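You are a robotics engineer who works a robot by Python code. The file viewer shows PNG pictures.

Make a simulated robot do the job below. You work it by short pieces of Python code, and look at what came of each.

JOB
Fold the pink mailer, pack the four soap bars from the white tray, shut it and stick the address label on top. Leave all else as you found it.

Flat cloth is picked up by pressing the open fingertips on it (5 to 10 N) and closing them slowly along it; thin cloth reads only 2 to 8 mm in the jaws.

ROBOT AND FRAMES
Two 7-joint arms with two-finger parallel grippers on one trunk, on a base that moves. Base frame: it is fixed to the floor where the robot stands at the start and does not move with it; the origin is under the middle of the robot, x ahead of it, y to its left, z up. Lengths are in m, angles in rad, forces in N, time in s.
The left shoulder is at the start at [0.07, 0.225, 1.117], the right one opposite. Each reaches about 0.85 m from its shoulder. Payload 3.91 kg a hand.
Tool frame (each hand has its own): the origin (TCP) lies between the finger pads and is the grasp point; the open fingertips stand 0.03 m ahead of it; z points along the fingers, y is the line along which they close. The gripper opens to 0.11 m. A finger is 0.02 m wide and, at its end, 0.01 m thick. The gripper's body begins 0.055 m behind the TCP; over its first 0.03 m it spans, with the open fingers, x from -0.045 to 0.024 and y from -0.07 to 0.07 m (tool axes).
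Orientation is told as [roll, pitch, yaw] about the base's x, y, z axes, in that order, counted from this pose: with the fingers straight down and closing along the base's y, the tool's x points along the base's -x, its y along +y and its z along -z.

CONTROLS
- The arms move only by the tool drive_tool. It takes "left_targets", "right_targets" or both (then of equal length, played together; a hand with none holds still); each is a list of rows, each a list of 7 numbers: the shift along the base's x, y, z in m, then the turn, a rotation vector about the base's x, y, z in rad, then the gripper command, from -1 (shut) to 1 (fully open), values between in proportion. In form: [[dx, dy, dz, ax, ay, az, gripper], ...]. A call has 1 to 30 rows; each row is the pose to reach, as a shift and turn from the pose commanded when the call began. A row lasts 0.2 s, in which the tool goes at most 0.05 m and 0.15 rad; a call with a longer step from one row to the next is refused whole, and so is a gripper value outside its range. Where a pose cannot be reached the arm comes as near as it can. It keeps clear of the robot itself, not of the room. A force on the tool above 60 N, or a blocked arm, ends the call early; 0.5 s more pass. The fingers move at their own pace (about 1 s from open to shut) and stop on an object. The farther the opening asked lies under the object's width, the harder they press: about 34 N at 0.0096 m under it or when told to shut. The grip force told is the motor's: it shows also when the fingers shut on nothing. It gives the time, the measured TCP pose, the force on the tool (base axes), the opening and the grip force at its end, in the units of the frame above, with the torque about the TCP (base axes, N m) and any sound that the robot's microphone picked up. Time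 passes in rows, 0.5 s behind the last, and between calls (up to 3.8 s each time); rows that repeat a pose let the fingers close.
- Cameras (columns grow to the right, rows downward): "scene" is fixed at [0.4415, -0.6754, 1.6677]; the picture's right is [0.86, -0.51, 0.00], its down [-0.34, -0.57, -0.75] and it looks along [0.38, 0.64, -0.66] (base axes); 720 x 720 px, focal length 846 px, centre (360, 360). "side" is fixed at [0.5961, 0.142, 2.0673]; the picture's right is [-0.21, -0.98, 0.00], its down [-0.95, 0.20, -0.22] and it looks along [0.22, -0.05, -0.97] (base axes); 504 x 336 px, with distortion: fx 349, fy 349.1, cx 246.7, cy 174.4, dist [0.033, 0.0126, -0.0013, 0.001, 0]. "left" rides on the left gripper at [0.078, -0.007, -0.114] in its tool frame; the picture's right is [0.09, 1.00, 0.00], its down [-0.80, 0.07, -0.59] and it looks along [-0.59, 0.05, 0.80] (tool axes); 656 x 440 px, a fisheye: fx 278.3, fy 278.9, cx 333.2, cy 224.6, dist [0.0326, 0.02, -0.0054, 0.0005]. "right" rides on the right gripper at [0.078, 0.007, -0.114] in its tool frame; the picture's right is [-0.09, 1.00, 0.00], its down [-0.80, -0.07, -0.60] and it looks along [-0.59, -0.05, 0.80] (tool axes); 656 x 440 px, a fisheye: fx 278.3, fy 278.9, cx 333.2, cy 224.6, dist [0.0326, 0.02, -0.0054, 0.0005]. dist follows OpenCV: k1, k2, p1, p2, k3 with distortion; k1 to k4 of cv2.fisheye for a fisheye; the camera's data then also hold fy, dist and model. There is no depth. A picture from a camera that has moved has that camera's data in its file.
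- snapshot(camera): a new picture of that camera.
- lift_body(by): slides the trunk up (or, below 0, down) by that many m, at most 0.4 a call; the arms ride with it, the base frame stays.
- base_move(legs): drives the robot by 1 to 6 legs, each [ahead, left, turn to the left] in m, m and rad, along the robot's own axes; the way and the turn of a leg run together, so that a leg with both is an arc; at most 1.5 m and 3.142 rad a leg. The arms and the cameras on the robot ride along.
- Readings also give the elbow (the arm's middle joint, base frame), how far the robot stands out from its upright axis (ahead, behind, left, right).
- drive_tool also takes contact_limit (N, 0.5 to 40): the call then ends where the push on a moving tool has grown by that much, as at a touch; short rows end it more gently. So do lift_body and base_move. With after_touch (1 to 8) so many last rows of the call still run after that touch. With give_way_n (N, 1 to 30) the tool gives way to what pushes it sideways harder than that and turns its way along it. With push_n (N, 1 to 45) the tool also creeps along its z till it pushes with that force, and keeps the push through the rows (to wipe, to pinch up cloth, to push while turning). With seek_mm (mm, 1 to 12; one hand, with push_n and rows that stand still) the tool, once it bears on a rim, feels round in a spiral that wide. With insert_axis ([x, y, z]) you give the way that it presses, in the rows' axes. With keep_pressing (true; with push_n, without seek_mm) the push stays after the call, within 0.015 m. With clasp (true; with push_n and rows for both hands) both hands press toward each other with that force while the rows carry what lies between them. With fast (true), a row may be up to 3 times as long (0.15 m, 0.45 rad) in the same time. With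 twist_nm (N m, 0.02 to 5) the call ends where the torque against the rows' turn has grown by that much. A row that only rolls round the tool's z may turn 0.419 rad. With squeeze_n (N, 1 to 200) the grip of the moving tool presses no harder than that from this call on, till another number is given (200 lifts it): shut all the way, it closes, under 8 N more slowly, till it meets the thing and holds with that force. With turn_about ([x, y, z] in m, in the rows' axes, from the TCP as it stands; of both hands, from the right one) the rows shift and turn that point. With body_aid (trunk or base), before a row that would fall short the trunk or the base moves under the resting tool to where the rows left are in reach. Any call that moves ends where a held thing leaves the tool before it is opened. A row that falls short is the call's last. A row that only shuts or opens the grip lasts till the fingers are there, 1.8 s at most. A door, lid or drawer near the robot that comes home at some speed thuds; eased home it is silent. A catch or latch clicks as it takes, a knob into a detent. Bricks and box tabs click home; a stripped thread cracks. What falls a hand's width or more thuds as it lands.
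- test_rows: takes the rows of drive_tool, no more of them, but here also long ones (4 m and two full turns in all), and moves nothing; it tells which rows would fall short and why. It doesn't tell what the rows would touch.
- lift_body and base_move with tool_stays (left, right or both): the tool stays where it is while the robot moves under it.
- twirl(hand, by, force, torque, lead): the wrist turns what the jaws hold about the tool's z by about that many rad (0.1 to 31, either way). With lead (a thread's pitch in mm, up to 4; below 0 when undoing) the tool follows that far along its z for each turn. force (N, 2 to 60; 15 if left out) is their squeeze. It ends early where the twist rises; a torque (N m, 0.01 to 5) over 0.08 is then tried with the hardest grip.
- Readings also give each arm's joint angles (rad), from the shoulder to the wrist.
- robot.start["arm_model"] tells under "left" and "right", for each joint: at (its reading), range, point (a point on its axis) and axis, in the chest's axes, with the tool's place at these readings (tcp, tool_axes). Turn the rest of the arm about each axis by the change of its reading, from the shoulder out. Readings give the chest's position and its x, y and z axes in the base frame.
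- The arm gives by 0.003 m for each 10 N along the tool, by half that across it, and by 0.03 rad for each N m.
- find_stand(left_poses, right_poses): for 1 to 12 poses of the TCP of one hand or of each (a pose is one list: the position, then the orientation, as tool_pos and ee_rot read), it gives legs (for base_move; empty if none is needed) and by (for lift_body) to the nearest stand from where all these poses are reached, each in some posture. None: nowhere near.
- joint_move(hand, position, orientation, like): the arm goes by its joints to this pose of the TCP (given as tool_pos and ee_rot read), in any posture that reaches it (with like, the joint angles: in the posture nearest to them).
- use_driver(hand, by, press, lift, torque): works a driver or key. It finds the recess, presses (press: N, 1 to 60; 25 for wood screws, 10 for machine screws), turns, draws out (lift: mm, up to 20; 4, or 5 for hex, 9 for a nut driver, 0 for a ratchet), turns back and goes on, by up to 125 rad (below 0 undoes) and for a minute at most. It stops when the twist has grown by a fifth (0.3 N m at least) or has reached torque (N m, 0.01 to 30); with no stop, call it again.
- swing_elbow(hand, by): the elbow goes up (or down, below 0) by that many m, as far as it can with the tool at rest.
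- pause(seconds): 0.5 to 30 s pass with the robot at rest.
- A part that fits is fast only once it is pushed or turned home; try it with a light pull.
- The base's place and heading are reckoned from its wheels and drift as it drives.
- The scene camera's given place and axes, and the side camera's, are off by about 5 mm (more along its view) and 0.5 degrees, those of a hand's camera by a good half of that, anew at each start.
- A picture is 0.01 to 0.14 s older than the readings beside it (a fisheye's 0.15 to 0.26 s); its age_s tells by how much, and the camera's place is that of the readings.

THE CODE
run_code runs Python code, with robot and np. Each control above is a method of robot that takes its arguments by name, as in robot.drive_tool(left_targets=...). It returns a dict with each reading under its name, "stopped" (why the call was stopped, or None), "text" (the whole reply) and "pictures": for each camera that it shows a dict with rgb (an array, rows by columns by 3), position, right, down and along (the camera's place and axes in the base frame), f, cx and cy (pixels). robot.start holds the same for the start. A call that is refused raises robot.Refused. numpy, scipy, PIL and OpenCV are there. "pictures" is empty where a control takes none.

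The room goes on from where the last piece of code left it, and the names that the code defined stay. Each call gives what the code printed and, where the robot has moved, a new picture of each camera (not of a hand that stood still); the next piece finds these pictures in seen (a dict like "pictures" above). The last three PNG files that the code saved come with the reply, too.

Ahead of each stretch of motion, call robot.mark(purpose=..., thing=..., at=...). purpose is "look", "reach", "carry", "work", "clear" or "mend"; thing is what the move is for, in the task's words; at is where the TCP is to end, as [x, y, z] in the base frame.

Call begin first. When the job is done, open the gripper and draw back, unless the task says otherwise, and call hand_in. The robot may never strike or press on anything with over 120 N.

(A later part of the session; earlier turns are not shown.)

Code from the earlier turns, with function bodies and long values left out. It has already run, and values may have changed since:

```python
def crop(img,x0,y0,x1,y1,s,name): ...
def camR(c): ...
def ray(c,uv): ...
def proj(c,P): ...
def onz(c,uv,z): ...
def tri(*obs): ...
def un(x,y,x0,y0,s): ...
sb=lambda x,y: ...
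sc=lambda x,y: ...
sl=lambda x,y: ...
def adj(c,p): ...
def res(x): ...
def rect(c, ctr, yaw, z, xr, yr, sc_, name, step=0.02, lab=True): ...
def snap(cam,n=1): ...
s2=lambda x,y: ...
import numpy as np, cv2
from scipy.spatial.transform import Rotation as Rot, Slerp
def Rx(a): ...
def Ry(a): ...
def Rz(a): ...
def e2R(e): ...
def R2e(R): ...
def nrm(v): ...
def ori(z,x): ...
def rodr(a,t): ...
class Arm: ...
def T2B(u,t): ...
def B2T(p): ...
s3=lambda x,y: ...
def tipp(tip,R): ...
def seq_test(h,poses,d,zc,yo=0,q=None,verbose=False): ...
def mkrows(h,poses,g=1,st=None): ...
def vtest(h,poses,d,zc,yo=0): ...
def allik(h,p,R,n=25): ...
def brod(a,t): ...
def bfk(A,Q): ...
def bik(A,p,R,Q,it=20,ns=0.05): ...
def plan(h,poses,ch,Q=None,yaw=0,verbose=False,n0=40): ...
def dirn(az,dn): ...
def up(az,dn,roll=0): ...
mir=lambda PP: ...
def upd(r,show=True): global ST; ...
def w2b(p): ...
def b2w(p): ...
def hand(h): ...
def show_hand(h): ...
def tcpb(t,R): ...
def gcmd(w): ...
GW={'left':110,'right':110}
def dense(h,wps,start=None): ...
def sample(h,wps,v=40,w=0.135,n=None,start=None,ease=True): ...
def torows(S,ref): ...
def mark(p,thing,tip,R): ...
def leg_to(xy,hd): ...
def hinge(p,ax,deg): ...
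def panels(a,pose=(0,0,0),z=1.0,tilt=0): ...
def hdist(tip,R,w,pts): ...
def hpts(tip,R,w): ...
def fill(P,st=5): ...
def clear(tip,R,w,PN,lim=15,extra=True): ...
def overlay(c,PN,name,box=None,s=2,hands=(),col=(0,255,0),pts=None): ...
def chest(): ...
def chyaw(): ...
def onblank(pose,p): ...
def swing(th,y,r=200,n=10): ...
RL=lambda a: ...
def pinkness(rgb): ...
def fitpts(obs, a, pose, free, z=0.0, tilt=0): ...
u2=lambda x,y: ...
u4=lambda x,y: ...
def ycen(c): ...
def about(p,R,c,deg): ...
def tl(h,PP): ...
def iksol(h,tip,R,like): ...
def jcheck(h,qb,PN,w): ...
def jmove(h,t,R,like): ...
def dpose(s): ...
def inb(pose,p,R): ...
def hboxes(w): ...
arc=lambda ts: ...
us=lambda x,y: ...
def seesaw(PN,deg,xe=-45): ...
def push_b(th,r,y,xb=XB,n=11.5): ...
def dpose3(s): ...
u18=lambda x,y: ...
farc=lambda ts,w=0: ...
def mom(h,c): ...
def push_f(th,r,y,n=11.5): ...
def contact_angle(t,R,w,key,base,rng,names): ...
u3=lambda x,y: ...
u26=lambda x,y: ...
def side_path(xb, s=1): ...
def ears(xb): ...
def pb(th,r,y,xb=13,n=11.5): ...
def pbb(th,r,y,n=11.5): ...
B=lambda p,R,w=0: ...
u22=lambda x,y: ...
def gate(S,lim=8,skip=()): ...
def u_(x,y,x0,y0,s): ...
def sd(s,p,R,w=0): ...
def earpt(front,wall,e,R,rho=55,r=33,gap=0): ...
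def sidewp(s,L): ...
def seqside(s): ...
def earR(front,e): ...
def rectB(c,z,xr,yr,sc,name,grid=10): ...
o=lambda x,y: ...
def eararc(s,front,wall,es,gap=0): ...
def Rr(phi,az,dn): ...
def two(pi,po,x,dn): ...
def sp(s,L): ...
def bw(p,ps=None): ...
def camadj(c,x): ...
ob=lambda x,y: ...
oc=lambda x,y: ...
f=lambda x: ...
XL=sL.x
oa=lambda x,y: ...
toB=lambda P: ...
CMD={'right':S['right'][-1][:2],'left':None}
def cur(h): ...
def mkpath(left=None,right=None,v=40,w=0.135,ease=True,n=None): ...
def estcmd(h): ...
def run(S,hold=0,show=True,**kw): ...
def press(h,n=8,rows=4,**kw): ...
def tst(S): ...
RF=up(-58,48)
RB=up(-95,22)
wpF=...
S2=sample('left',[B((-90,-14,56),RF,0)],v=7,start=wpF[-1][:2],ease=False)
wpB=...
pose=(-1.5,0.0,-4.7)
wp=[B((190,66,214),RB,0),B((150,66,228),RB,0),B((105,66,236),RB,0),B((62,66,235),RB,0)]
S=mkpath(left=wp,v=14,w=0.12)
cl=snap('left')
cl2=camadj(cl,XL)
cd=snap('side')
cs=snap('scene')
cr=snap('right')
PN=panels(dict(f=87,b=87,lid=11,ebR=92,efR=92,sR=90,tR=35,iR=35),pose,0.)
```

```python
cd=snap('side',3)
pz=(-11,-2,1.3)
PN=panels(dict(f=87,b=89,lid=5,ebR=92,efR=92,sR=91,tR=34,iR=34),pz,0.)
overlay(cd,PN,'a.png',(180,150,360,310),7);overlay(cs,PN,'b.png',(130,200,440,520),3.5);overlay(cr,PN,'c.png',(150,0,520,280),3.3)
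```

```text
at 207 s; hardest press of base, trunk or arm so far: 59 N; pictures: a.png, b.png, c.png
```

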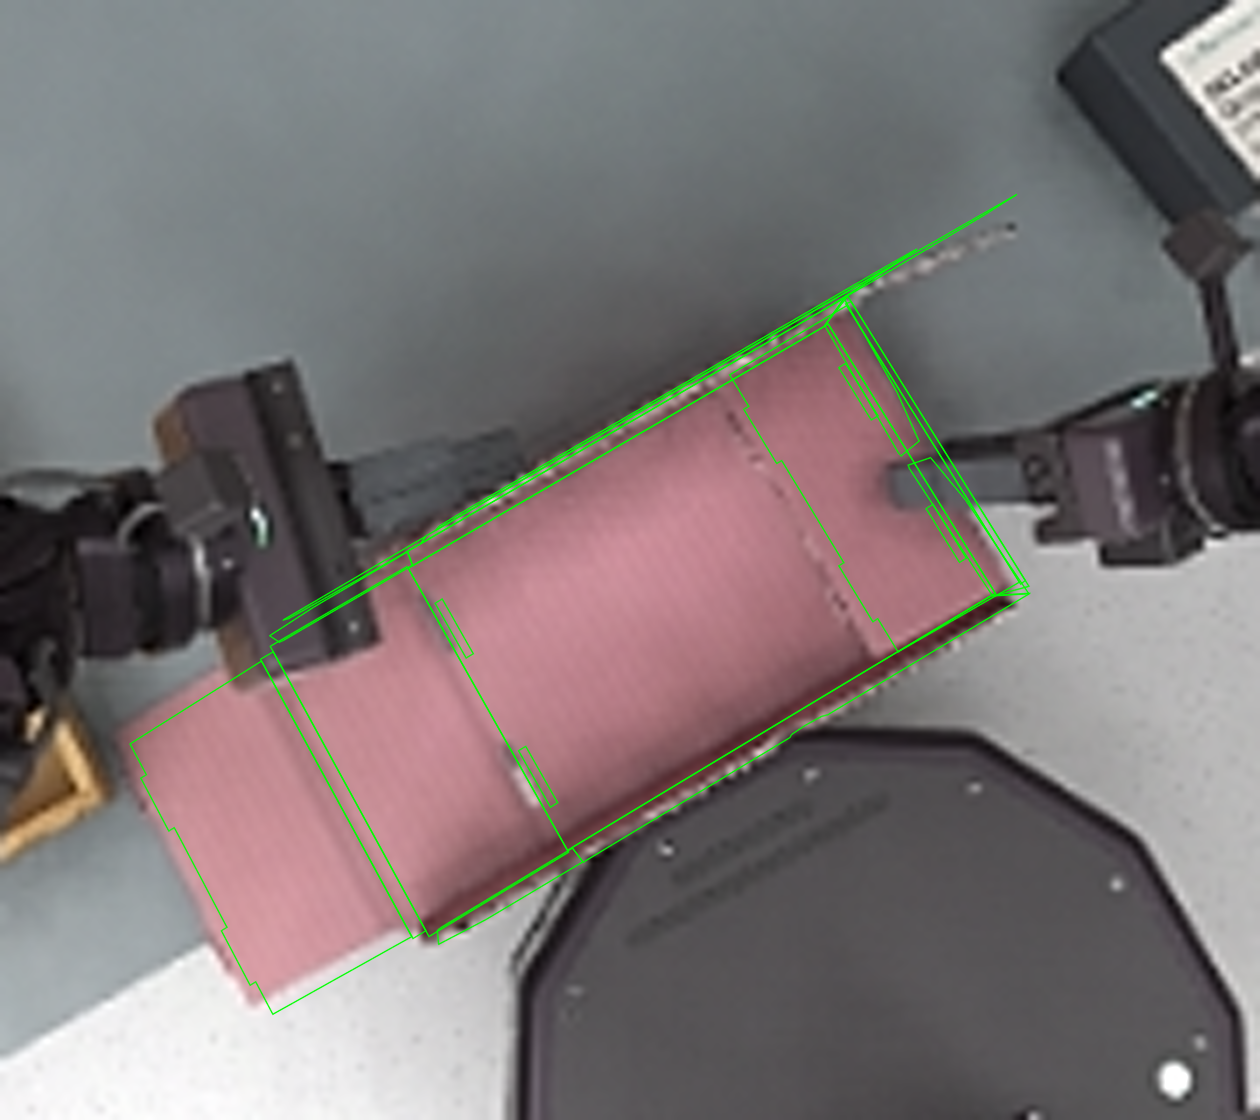

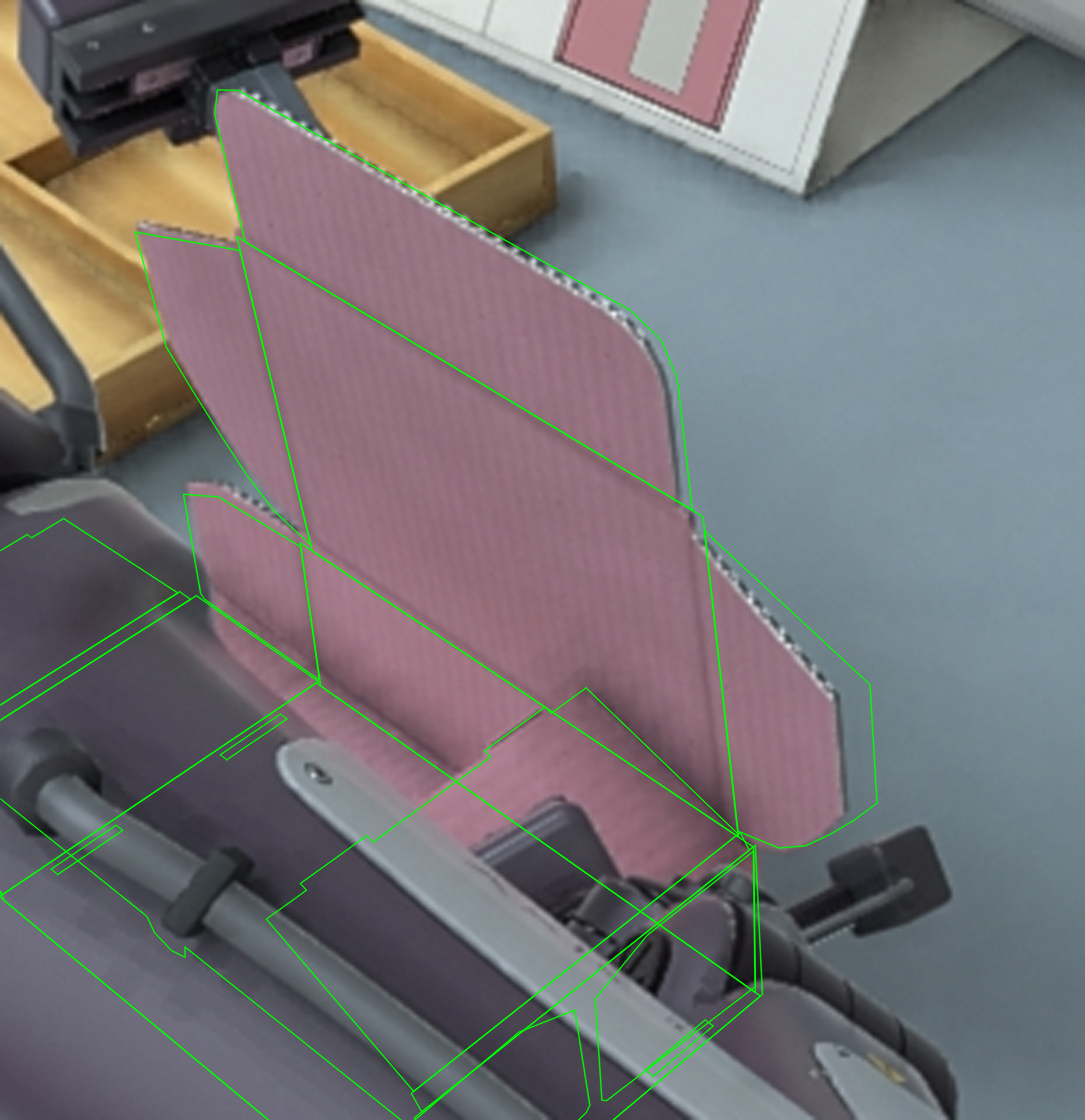

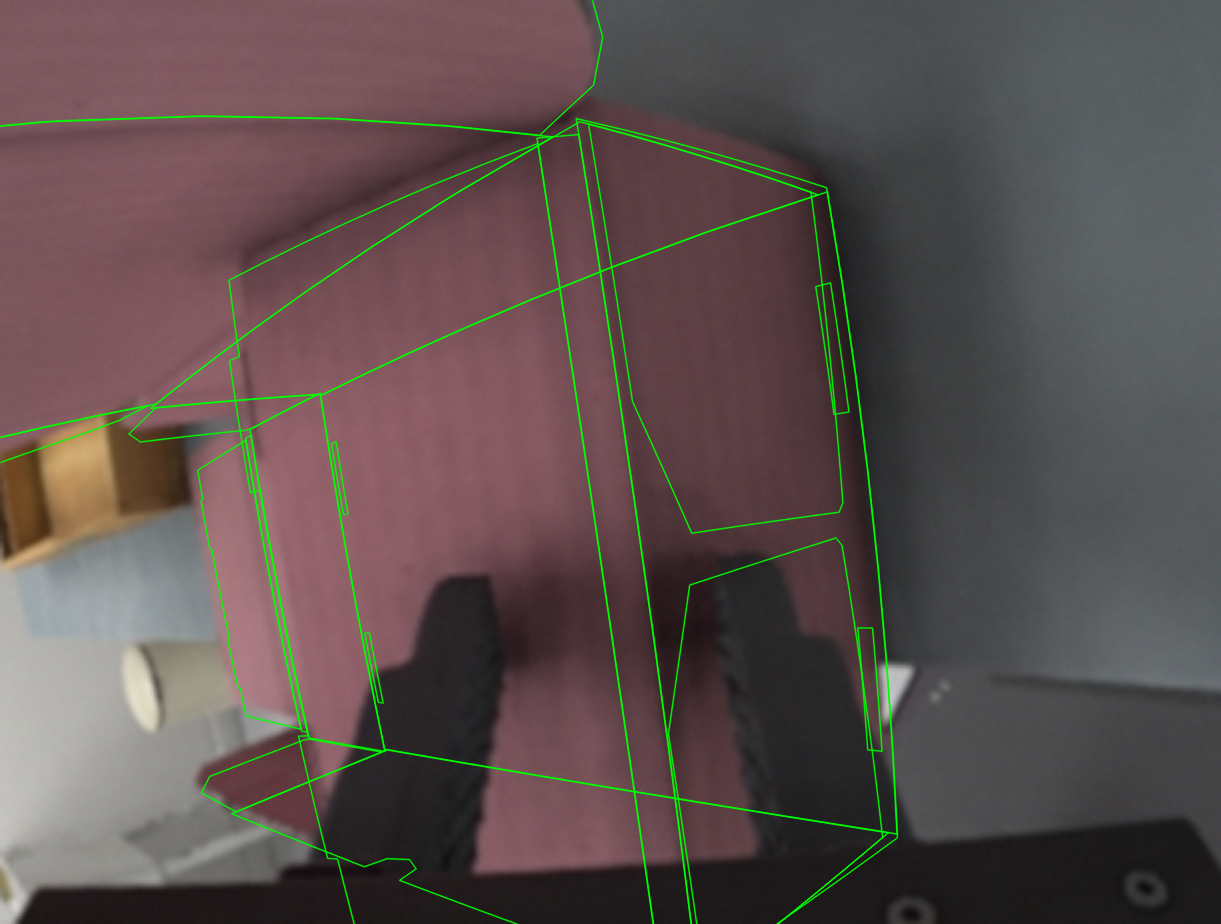

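```python
od=lambda x,y:u_(x,y,180,150,7);os_=lambda x,y:u_(x,y,130,200,3.5)
obs=[(cd,'iL',1,od(255,1003)),(cd,'iL',10,od(119,734)),(cd,'slotL1','c',od(524,780)),(cd,'iR',1,od(872,657)),(cd,'iR',10,od(722,390)),(cd,'front',8,od(1018,603)),(cd,'front',(1,2),od(585,858)),
(cs,'wL',6,os_(140,226)),(cs,'ebL',3,os_(190,484)),(cs,'wR',6,os_(838,697)),(cs,'lid',(2,3),os_(692,516))][:9]
A,pose_,_,_=fitpts(obs,dict(f=87,b=89,lid=5,ebR=92,efR=92,sR=92,tR=34,iR=34,wR=10),pz,['X','Y','yaw','f','b','lid','iR'],z=0.0)
pose=tuple(pose_)
t,R=hand('right');print('fingers',[toB(t+R[:,1]*s*23.5).round(1) for s in(1,-1)],'cmd',[toB(CMD['right'][0]+CMD['right'][1][:,1]*s*23.5).round(1) for s in(1,-1)])
PN=panels(A,pose,0.)
for k in('sR','iR'): print(k,toB(PN[k]).round().astype(int).tolist()[:3])
overlay(cd,PN,'a.png',(180,150,360,310),7);overlay(cr,PN,'c.png',(150,0,520,280),3.3,hands=['right'])
```

```text
{'X': -12.0, 'Y': 2.1, 'yaw': -0.4, 'f': 92.2, 'b': 88.5, 'lid': 6.1, 'iR': 39.4} res [-0.3  0.4 -0.  -0.3  0.2 -0.4  0.8  1.6 -0.5 -0.3 -0.5 -1.1 -0.2 -0.1 -0.2  0.3  0.4]
fingers [array([  -4.7, -128.6,   58.6]), array([ -2.8, -94.4,  90.8])] cmd [array([  -5.6, -131.5,   58.4]), array([ -3.5, -97.3,  90.6])]
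sR [[-77, -120, 0], [-77, -117, 76], [77, -117, 76]]
iR [[-73, -113, 82], [-70, -43, 100], [-54, -43, 100]]
at 207 s; hardest press of base, trunk or arm so far: 59 N; pictures: a.png, c.png
```

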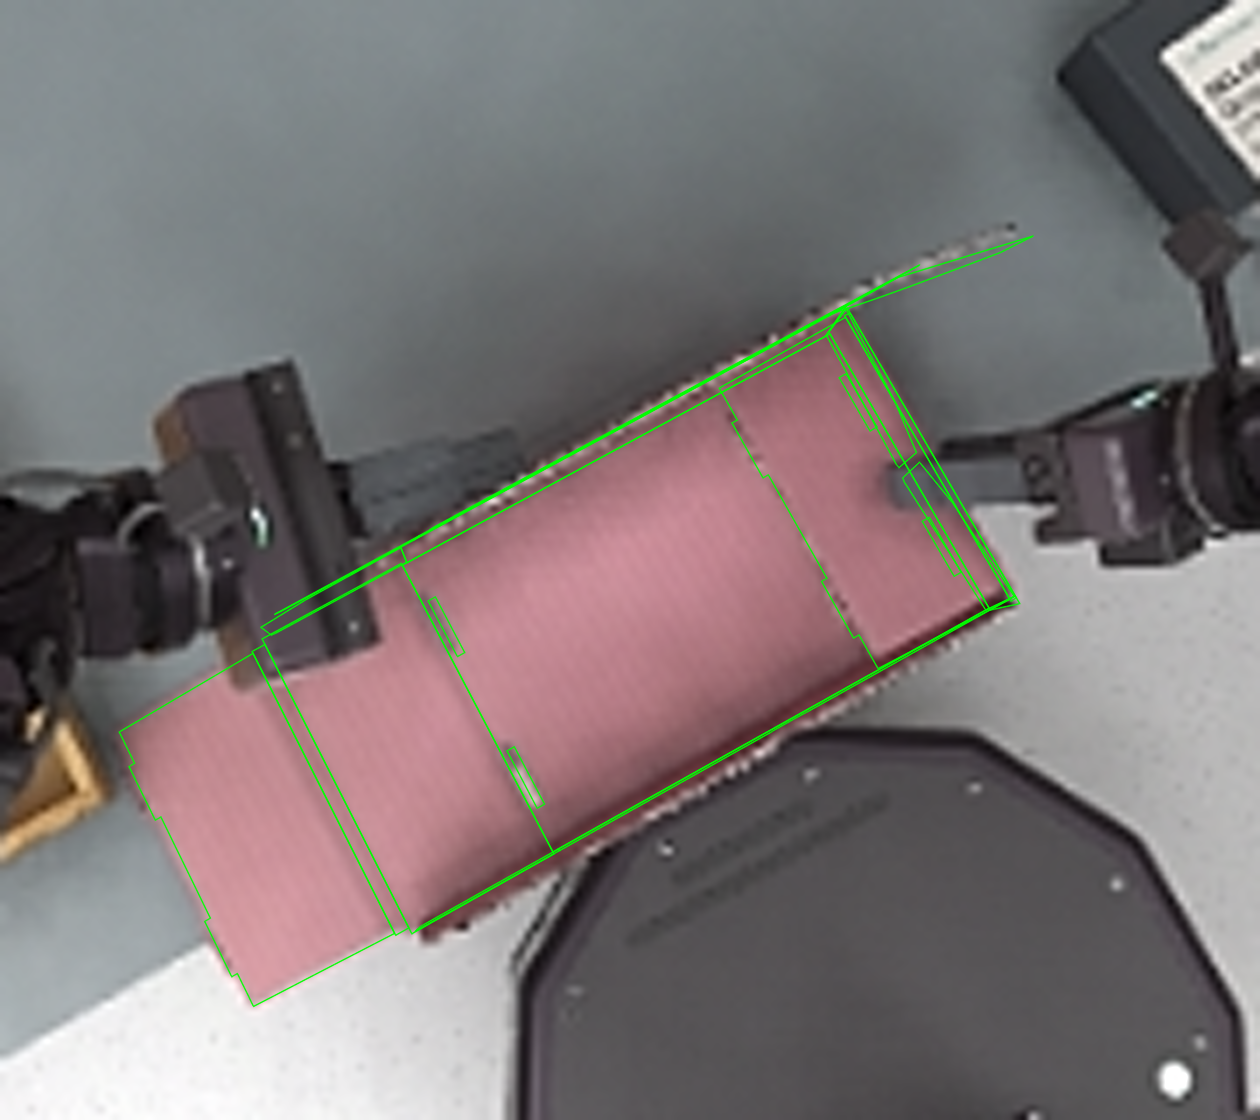

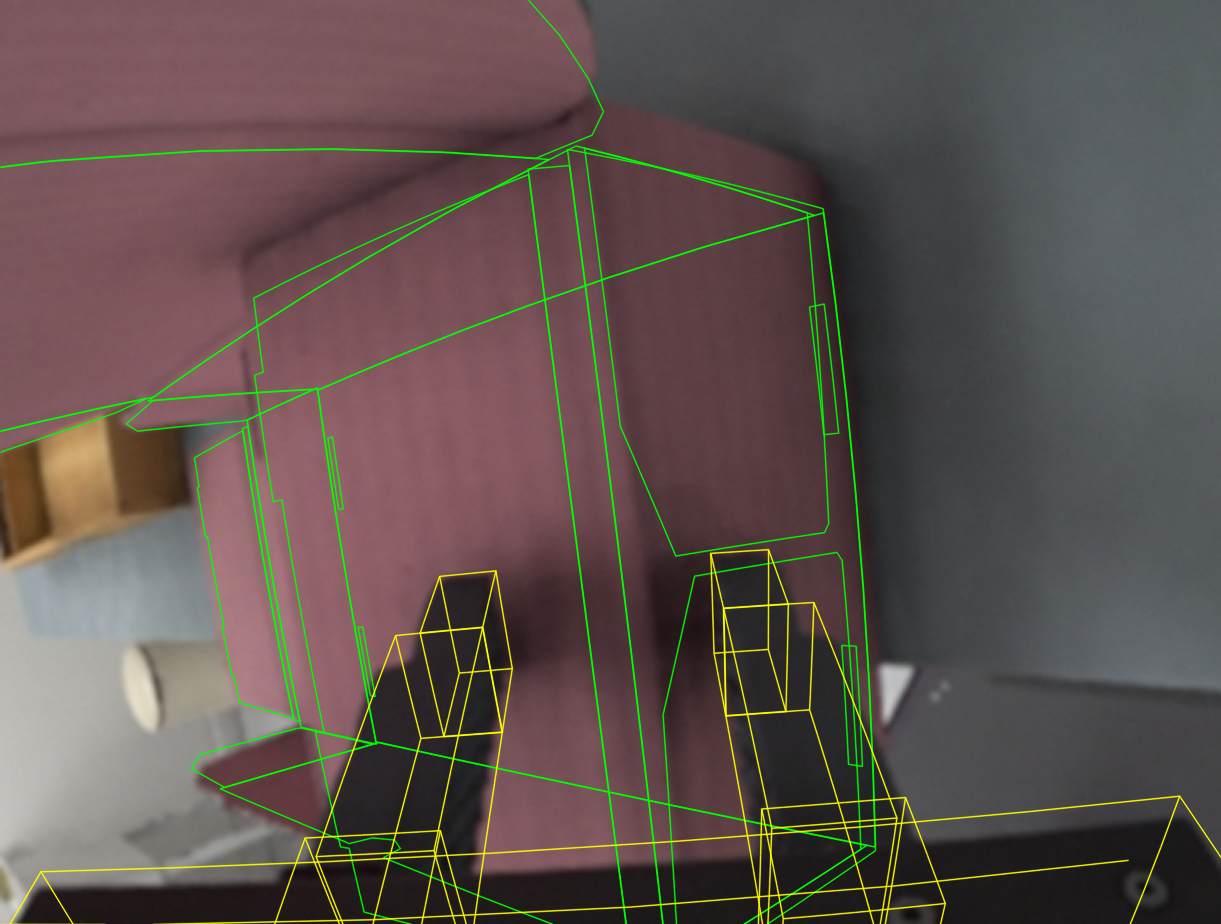

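```python
pose=(-10,1,-0.2)
R2=[two((91,85),(128,58),-6,71),two((88,71.5),(127.5,55),-7,70),two((89.5,54),(127,47),-8,69),two((96,35),(127,33),-8,68)]
print([round(w[2],1) for w in R2])
wp=sp(-1,R2);S=mkpath(right=wp,v=7,w=0.07);gate(S,7);tst(S)
PN=panels(dict(f=87,b=89,lid=6,wR=12),pose,0.);PN={k:PN[k] for k in('front','back','lid','wR','flap')}
print([(i,c) for i,(t,R,w) in enumerate(S['right']) for c in [clear(t,R,w,PN,20)] if c])
mark('work','pink mailer right inner wall',*wp[-1][:2])
r=run(S,hold=3,contact_limit=16)
cl=snap('left');cd=snap('side');cs=snap('scene');cr=snap('right')
PN=panels(dict(f=87,b=89,lid=6,wR=10,ebR=92,efR=92,sR=90,tR=82,iR=82),pose,0.)
overlay(cr,PN,'c.png',(150,0,520,280),3.3);overlay(cd,PN,'a.png',(180,150,360,310),7)
```

```text
[np.float64(35.8), np.float64(32.8), np.float64(28.1), np.float64(21.1)]
right 12 rows / 1 : every row is in reach
[(5, {'wR:BODY': 20})]
t 210.0 stopped: None
   left_mean force : [0.33, 0.03, -0.34]
   right_mean force : [-0.03, -0.58, 13.36]
   right joints allow a turn about the tool's z of : [5.061, -2.967]
   hardest press of base, trunk or arm so far : 59 N
   stops so far : 1, the hardest at 98 N
   left tip [ 63.8  63.6 234.1] z [-0.16 -0.91 -0.38] x [-0.06 -0.38  0.92] F [ 0.2 -0.2 -0.4] T [-0.03  0.02  0.01] w 0.0 gf 26.4 q [ 1.34  1.02 -1.86  1.69 -0.4   0.83 -2.39]
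   right tip [ -17.8 -105.3   37.1] z [ 0.38  0.06 -0.92] x [ 0.92 -0.02  0.38] F [-0.2 -0.6 13.8] T [ 0.07 -0.03 -0.01] w 0.0221 gf 6.3 q [ 0.65  0.78 -1.52  1.99 -0.64 -1.06 -1.  ]
at 210 s; hardest press of base, trunk or arm so far: 59 N; pictures: scene, right, side, c.png, a.png
```

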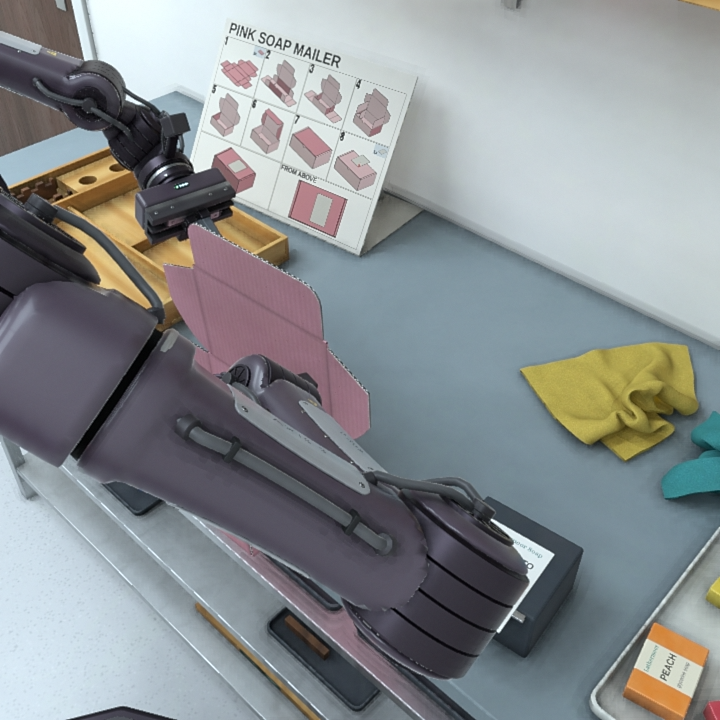

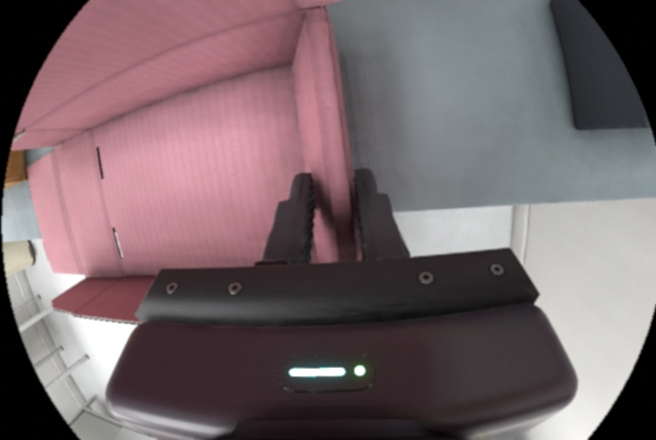

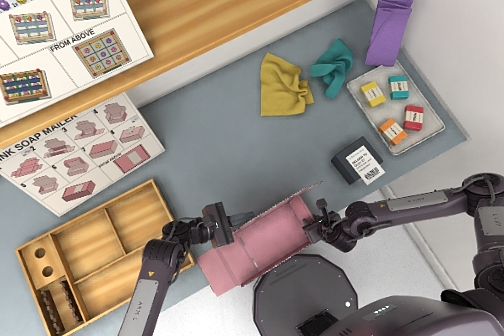

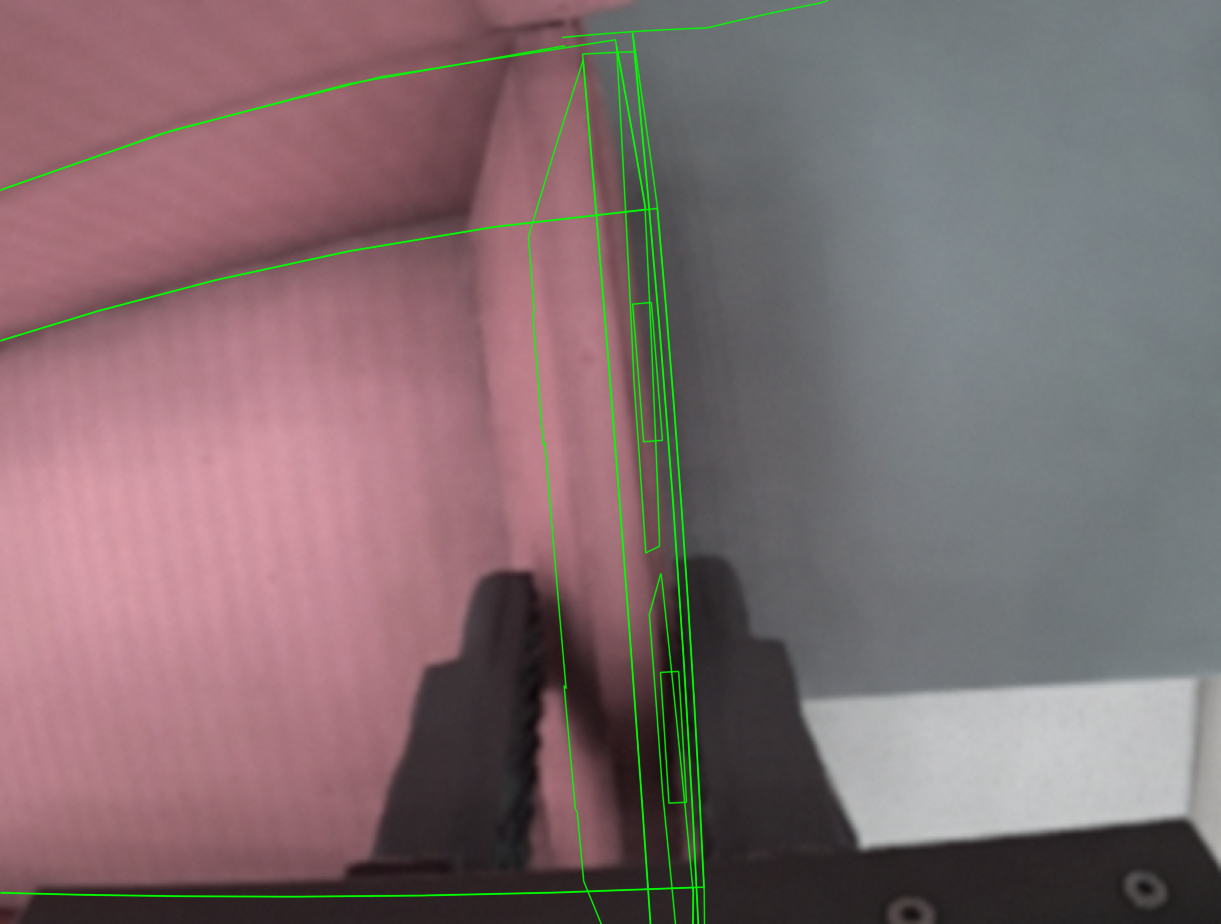

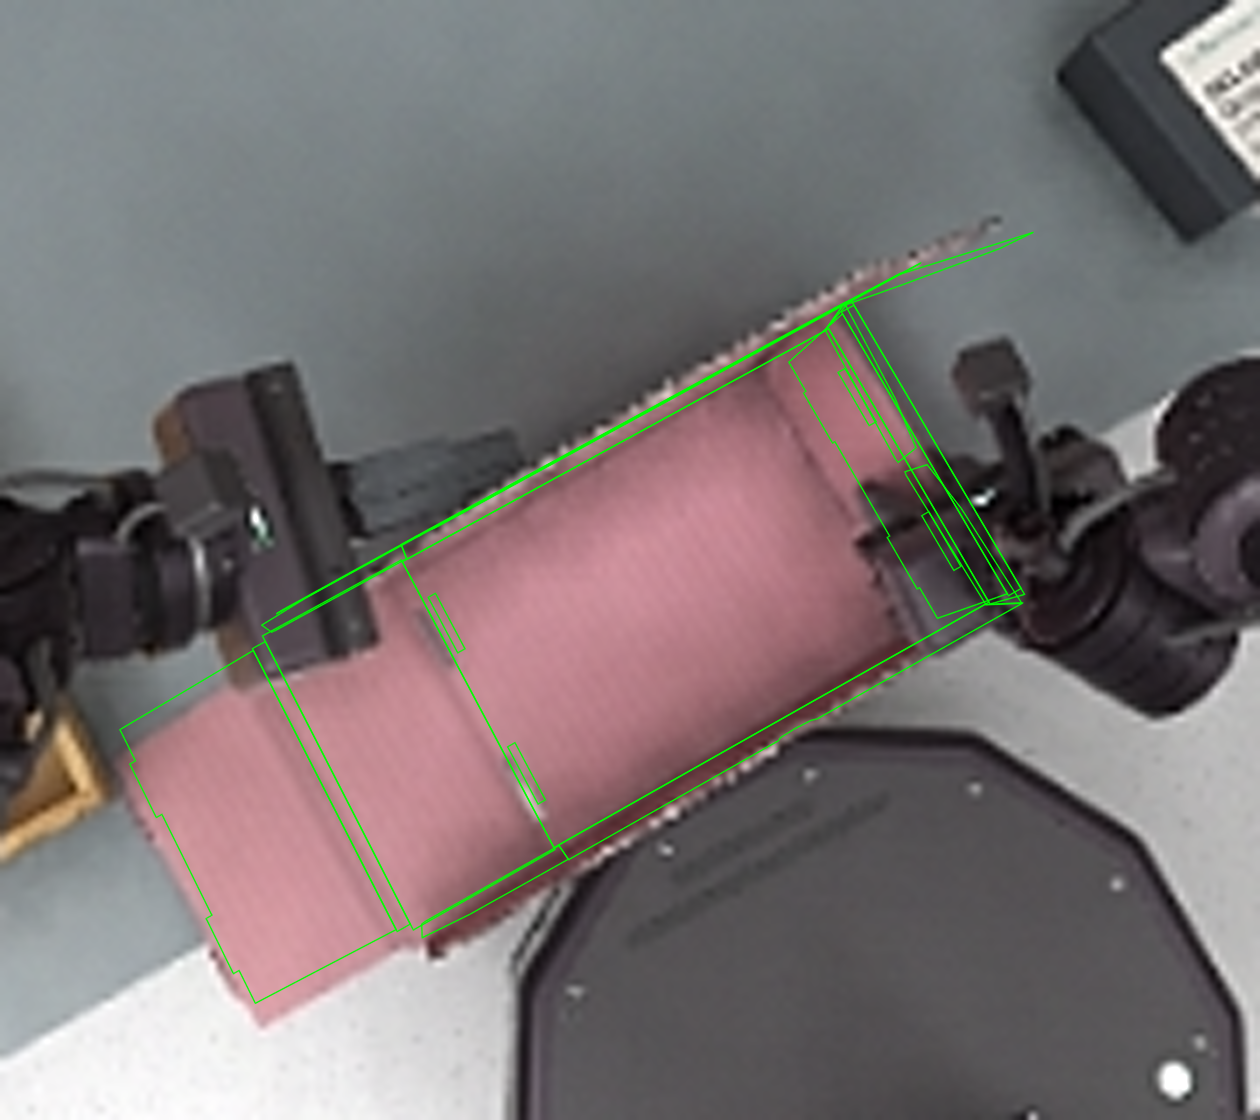

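```python
t0,R0c=CMD['right']
RP=up(1.5,68)
S={'right':[(t0+np.array([0,-7*f,0]),Slerp([0,1],Rot.from_matrix([R0c,RP]))(f).as_matrix(),21-21*min(1,f*1.15)) for f in np.linspace(0.2,1,5)]}
mark('work','pink mailer right tabs',*S['right'][-1][:2])
r=run(S,hold=4,squeeze_n=25)
print(r['text'][:300])
cl=snap('left');cd=snap('side');cs=snap('scene');cr=snap('right')
crop(cr['rgb'],200,0,450,270,4.5,'a.png')
```

```text
t 211.9 stopped: None
   left_mean force : [0.09, -0.12, 0.09]
   right_mean force : [-2.09, 3.46, 9.79]
   right joints allow a turn about the tool's z of : [5.236, -2.967]
   hardest press of base, trunk or arm so far : 59 N
   stops so far : 1, the hardest at 98 N
   left tip [ 64.5  64.5 233.5] z [-0.16 -0.91 -0.38] x [-0.06 -0.38  0.92] F [-0.   0.2  0.7] T [0.05 0.01 0.01] w 0.0 gf 26.6 q [ 1.35  1.02 -1.86  1.69 -0.41  0.83 -2.39]
   right tip [ -16.4 -109.7   37.8] z [ 0.38  0.03 -0.92] x [0.92 0.02 0.38] F [-1.   2.9 10.1] T [ 0.76 -0.07  0.05] w 0.0211 gf 20.4 q [ 0.66  0.78 -1.51  1.98 -0.69 -1.09 -1.  ]
clock: 211.9
left_tool_pos: [0.6984, 0.1254, 1.1073]
left_ee_rot: [0.002, 1.179, 1.688]
left_ft_force: [-0.1, 0.2, 0.7]
left_mean force: [0.09, -0.12, 0.09]
left_ft_torque: [0.05, 0.02, 0.01]
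left_gripper_width: 0.0
left_grasp_force: 26.6
left_joint angles: [1.346, 1.016, -1.862, 1.691, -0.407, 0.82
at 212 s; hardest press of base, trunk or arm so far: 59 N; pictures: scene, side, a.png
```

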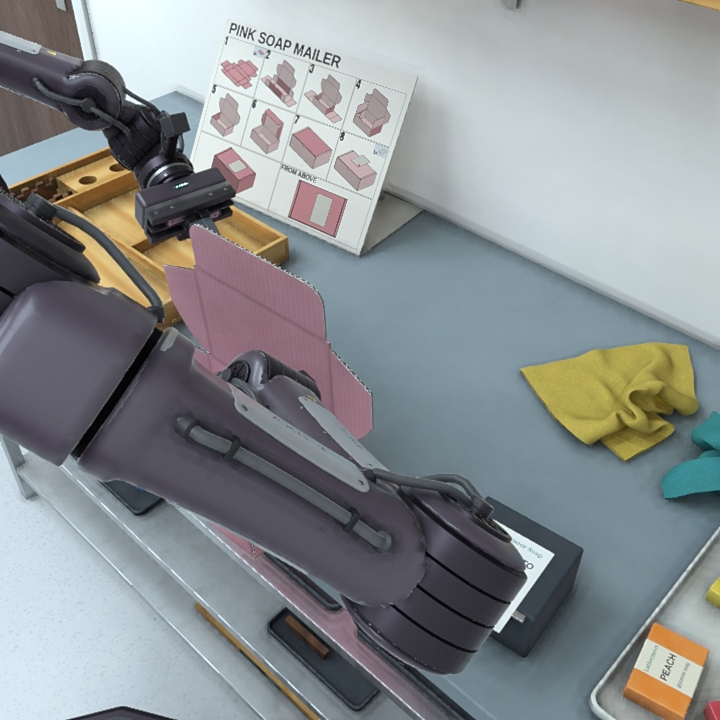

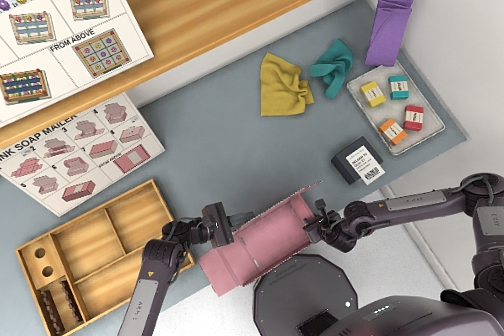

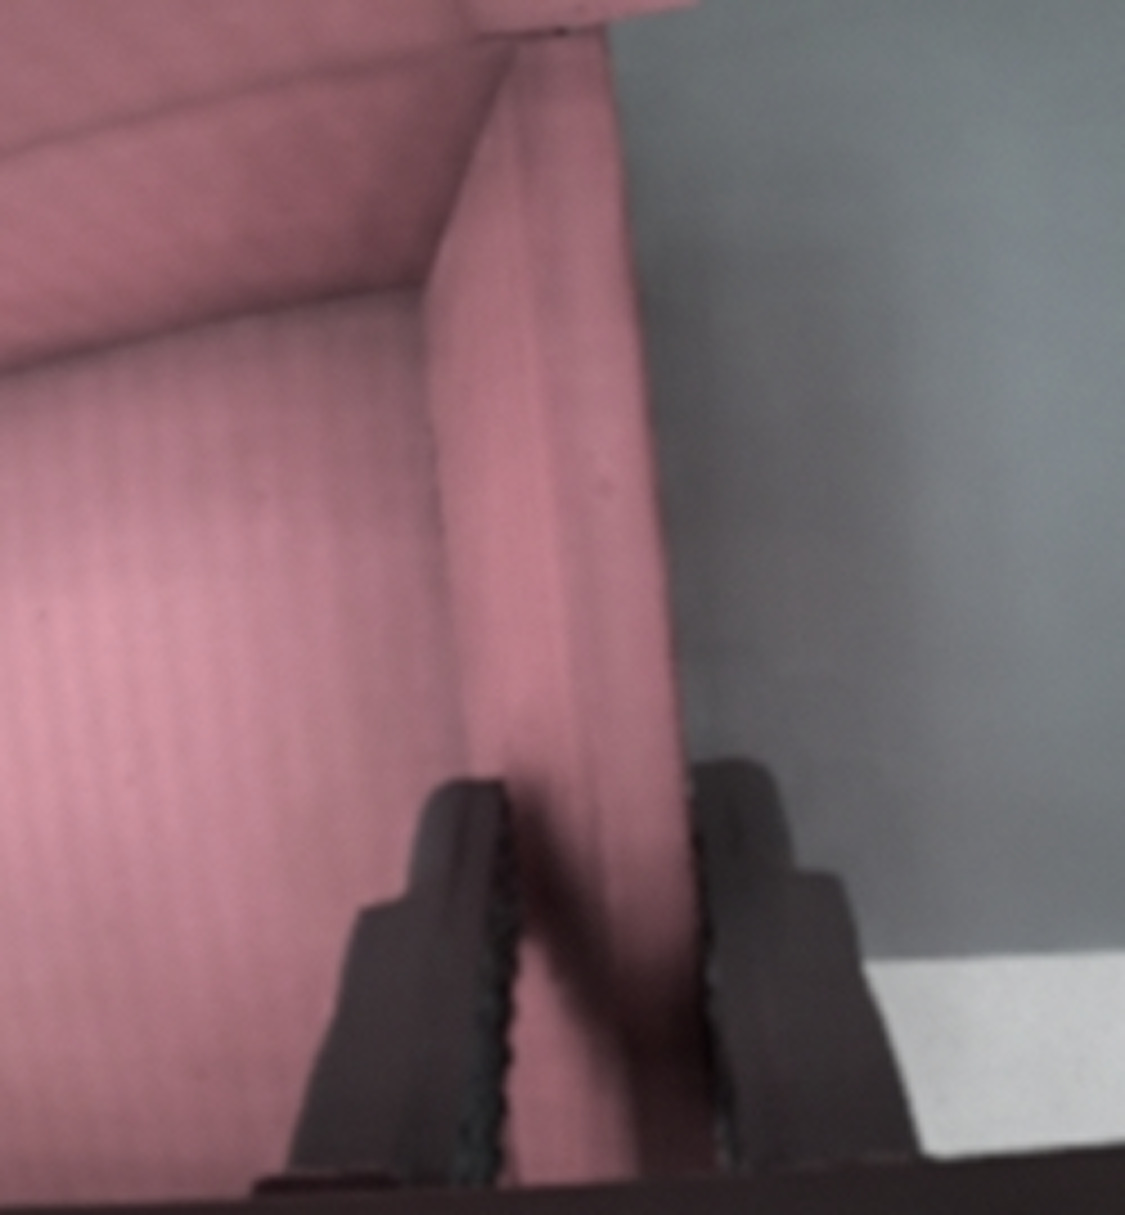

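```python
pose=(-13,1,2.0)
CMD['right']=estcmd('right');print(toB(CMD['right'][0]).round(1));GW['right']=22
RP=up(0,73)
wp=sp(-1,[((-8,106.5,34),up(0,69),33),((-9,105,22),up(0,71),36),((-10,105,11.5),RP,36)])
S=mkpath(right=wp,v=6,w=0.07)
mark('work','pink mailer right tabs',*wp[-1][:2])
r=run(S,contact_limit=15)
crop(snap('right')['rgb'],200,0,450,270,4.5,'a.png')
```

```text
[  -6.7 -111.7   35. ]
t 214.1 stopped: None
   right joints allow a turn about the tool's z of : [5.411, -2.967]
   hardest press of base, trunk or arm so far : 59 N
   stops so far : 1, the hardest at 98 N
   left tip [ 64.8  64.  233.3] z [-0.16 -0.91 -0.38] x [-0.06 -0.38  0.92] F [ 1.1 -0.3 -0.2] T [0.01 0.04 0.  ] w 0.0 gf 26.5 q [ 1.35  1.02 -1.86  1.7  -0.41  0.83 -2.39]
   right tip [ -20.9 -108.7    9.2] z [ 0.29  0.   -0.96] x [0.96 0.03 0.29] F [-0.   0.9  0.9] T [ 0.04 -0.04  0.01] w 0.0355 gf 0.7 q [ 0.6   0.69 -1.43  1.86 -0.86 -1.03 -0.94]
at 214 s; hardest press of base, trunk or arm so far: 59 N; pictures: scene, right, side, a.png
```

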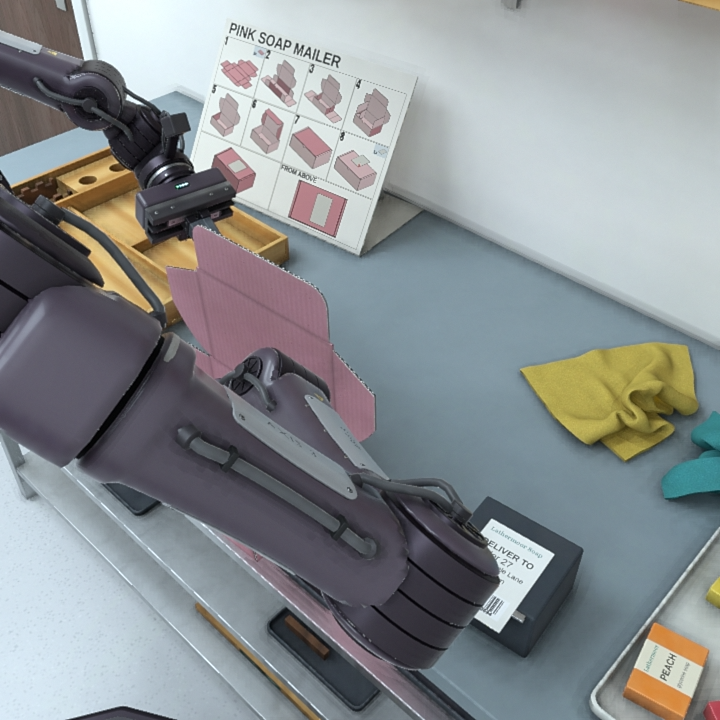

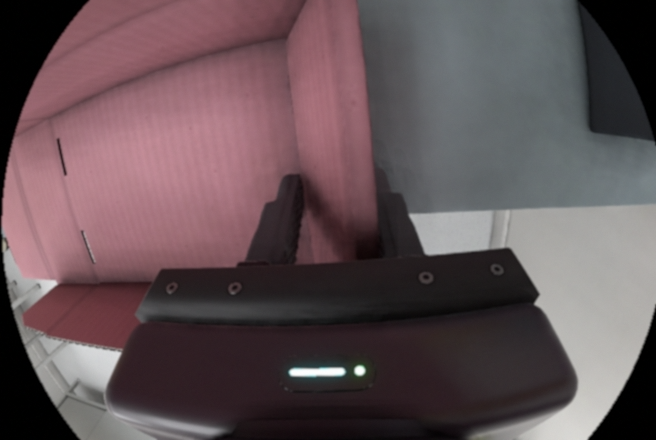

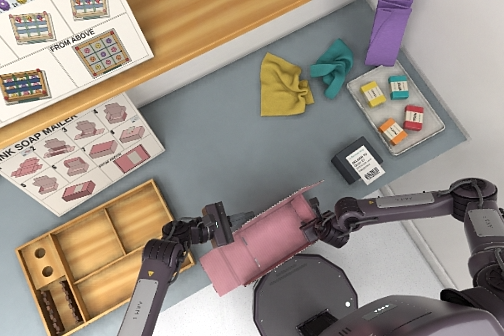

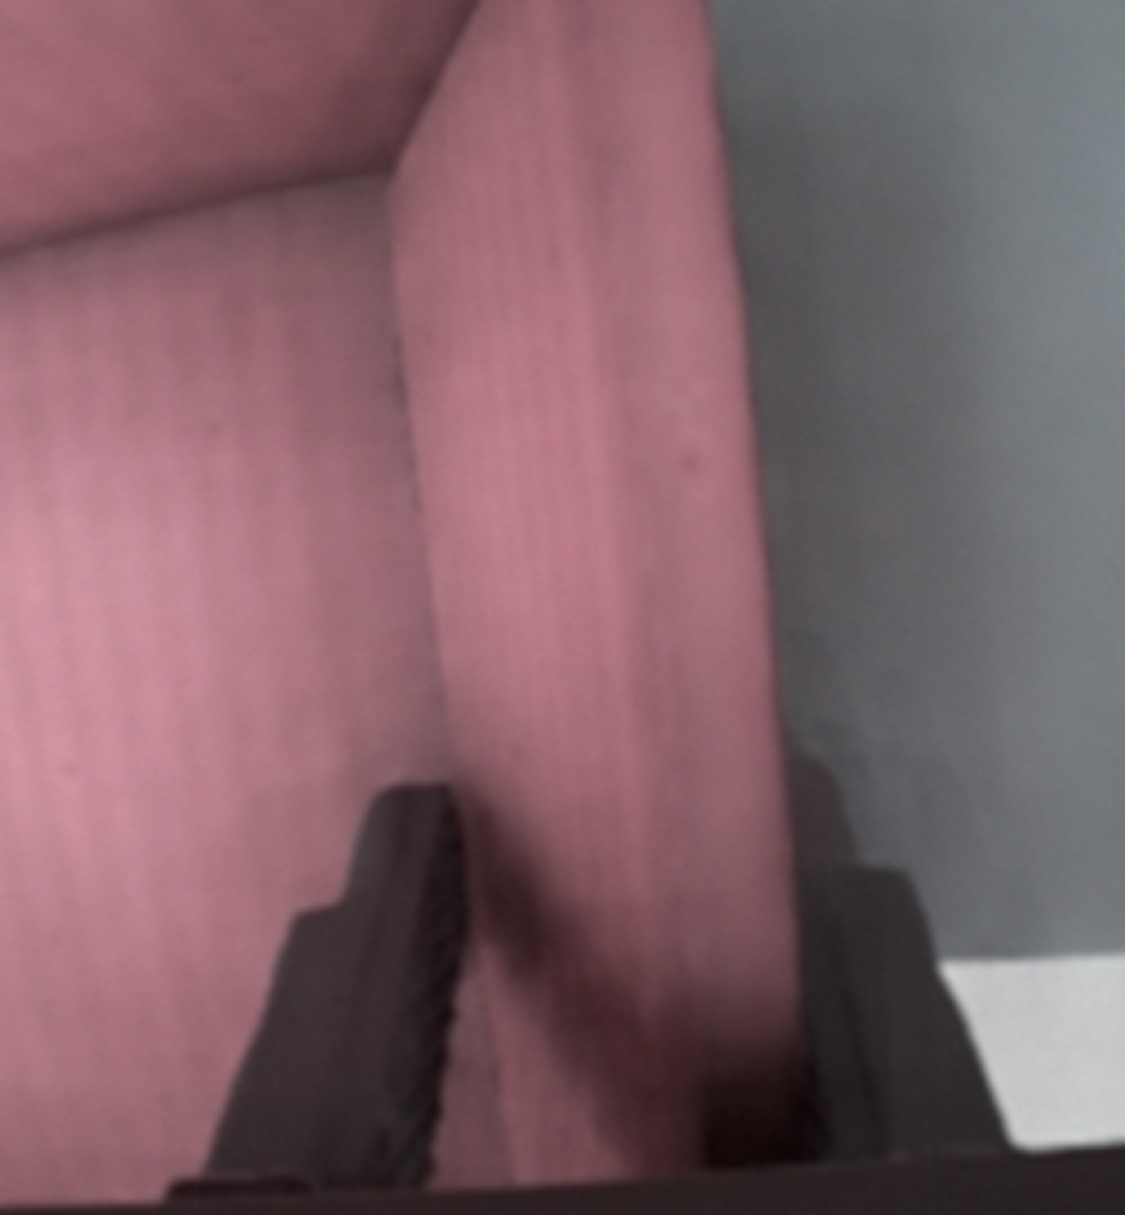

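```python
CMD['right']=hand('right');t0,R0c=CMD['right']
S={'right':[(t0+np.array([0,-4*f,0.8*f]),R0c,35*(1-min(1,f*1.3))) for f in np.linspace(0.2,1,5)]}
mark('work','pink mailer right tabs',*S['right'][-1][:2])
r=run(S,hold=4,squeeze_n=200)
crop(snap('right')['rgb'],200,0,450,270,4.5,'a.png')
```

```text
t 217.2 stopped: None
   left_mean force : [0.45, 0.16, -0.27]
   right_mean force : [-0.34, -0.26, 0.09]
   right joints allow a turn about the tool's z of : [5.411, -2.967]
   hardest press of base, trunk or arm so far : 59 N
   stops so far : 1, the hardest at 98 N
   left tip [ 64.3  64.7 232.3] z [-0.16 -0.91 -0.38] x [-0.06 -0.38  0.92] F [0.5 0.1 0.1] T [ 0.02 -0.02  0.  ] w 0.0 gf 25.8 q [ 1.35  1.02 -1.86  1.7  -0.41  0.83 -2.39]
   right tip [ -20.1 -113.1    9.7] z [ 0.28  0.01 -0.96] x [0.96 0.04 0.28] F [ 1.3  0.1 -0.2] T [ 0.08 -0.1   0.05] w 0.0088 gf 34.4 q [ 0.61  0.71 -1.42  1.87 -0.86 -1.02 -0.95]
at 217 s; hardest press of base, trunk or arm so far: 59 N; pictures: scene, right, side, a.png
```

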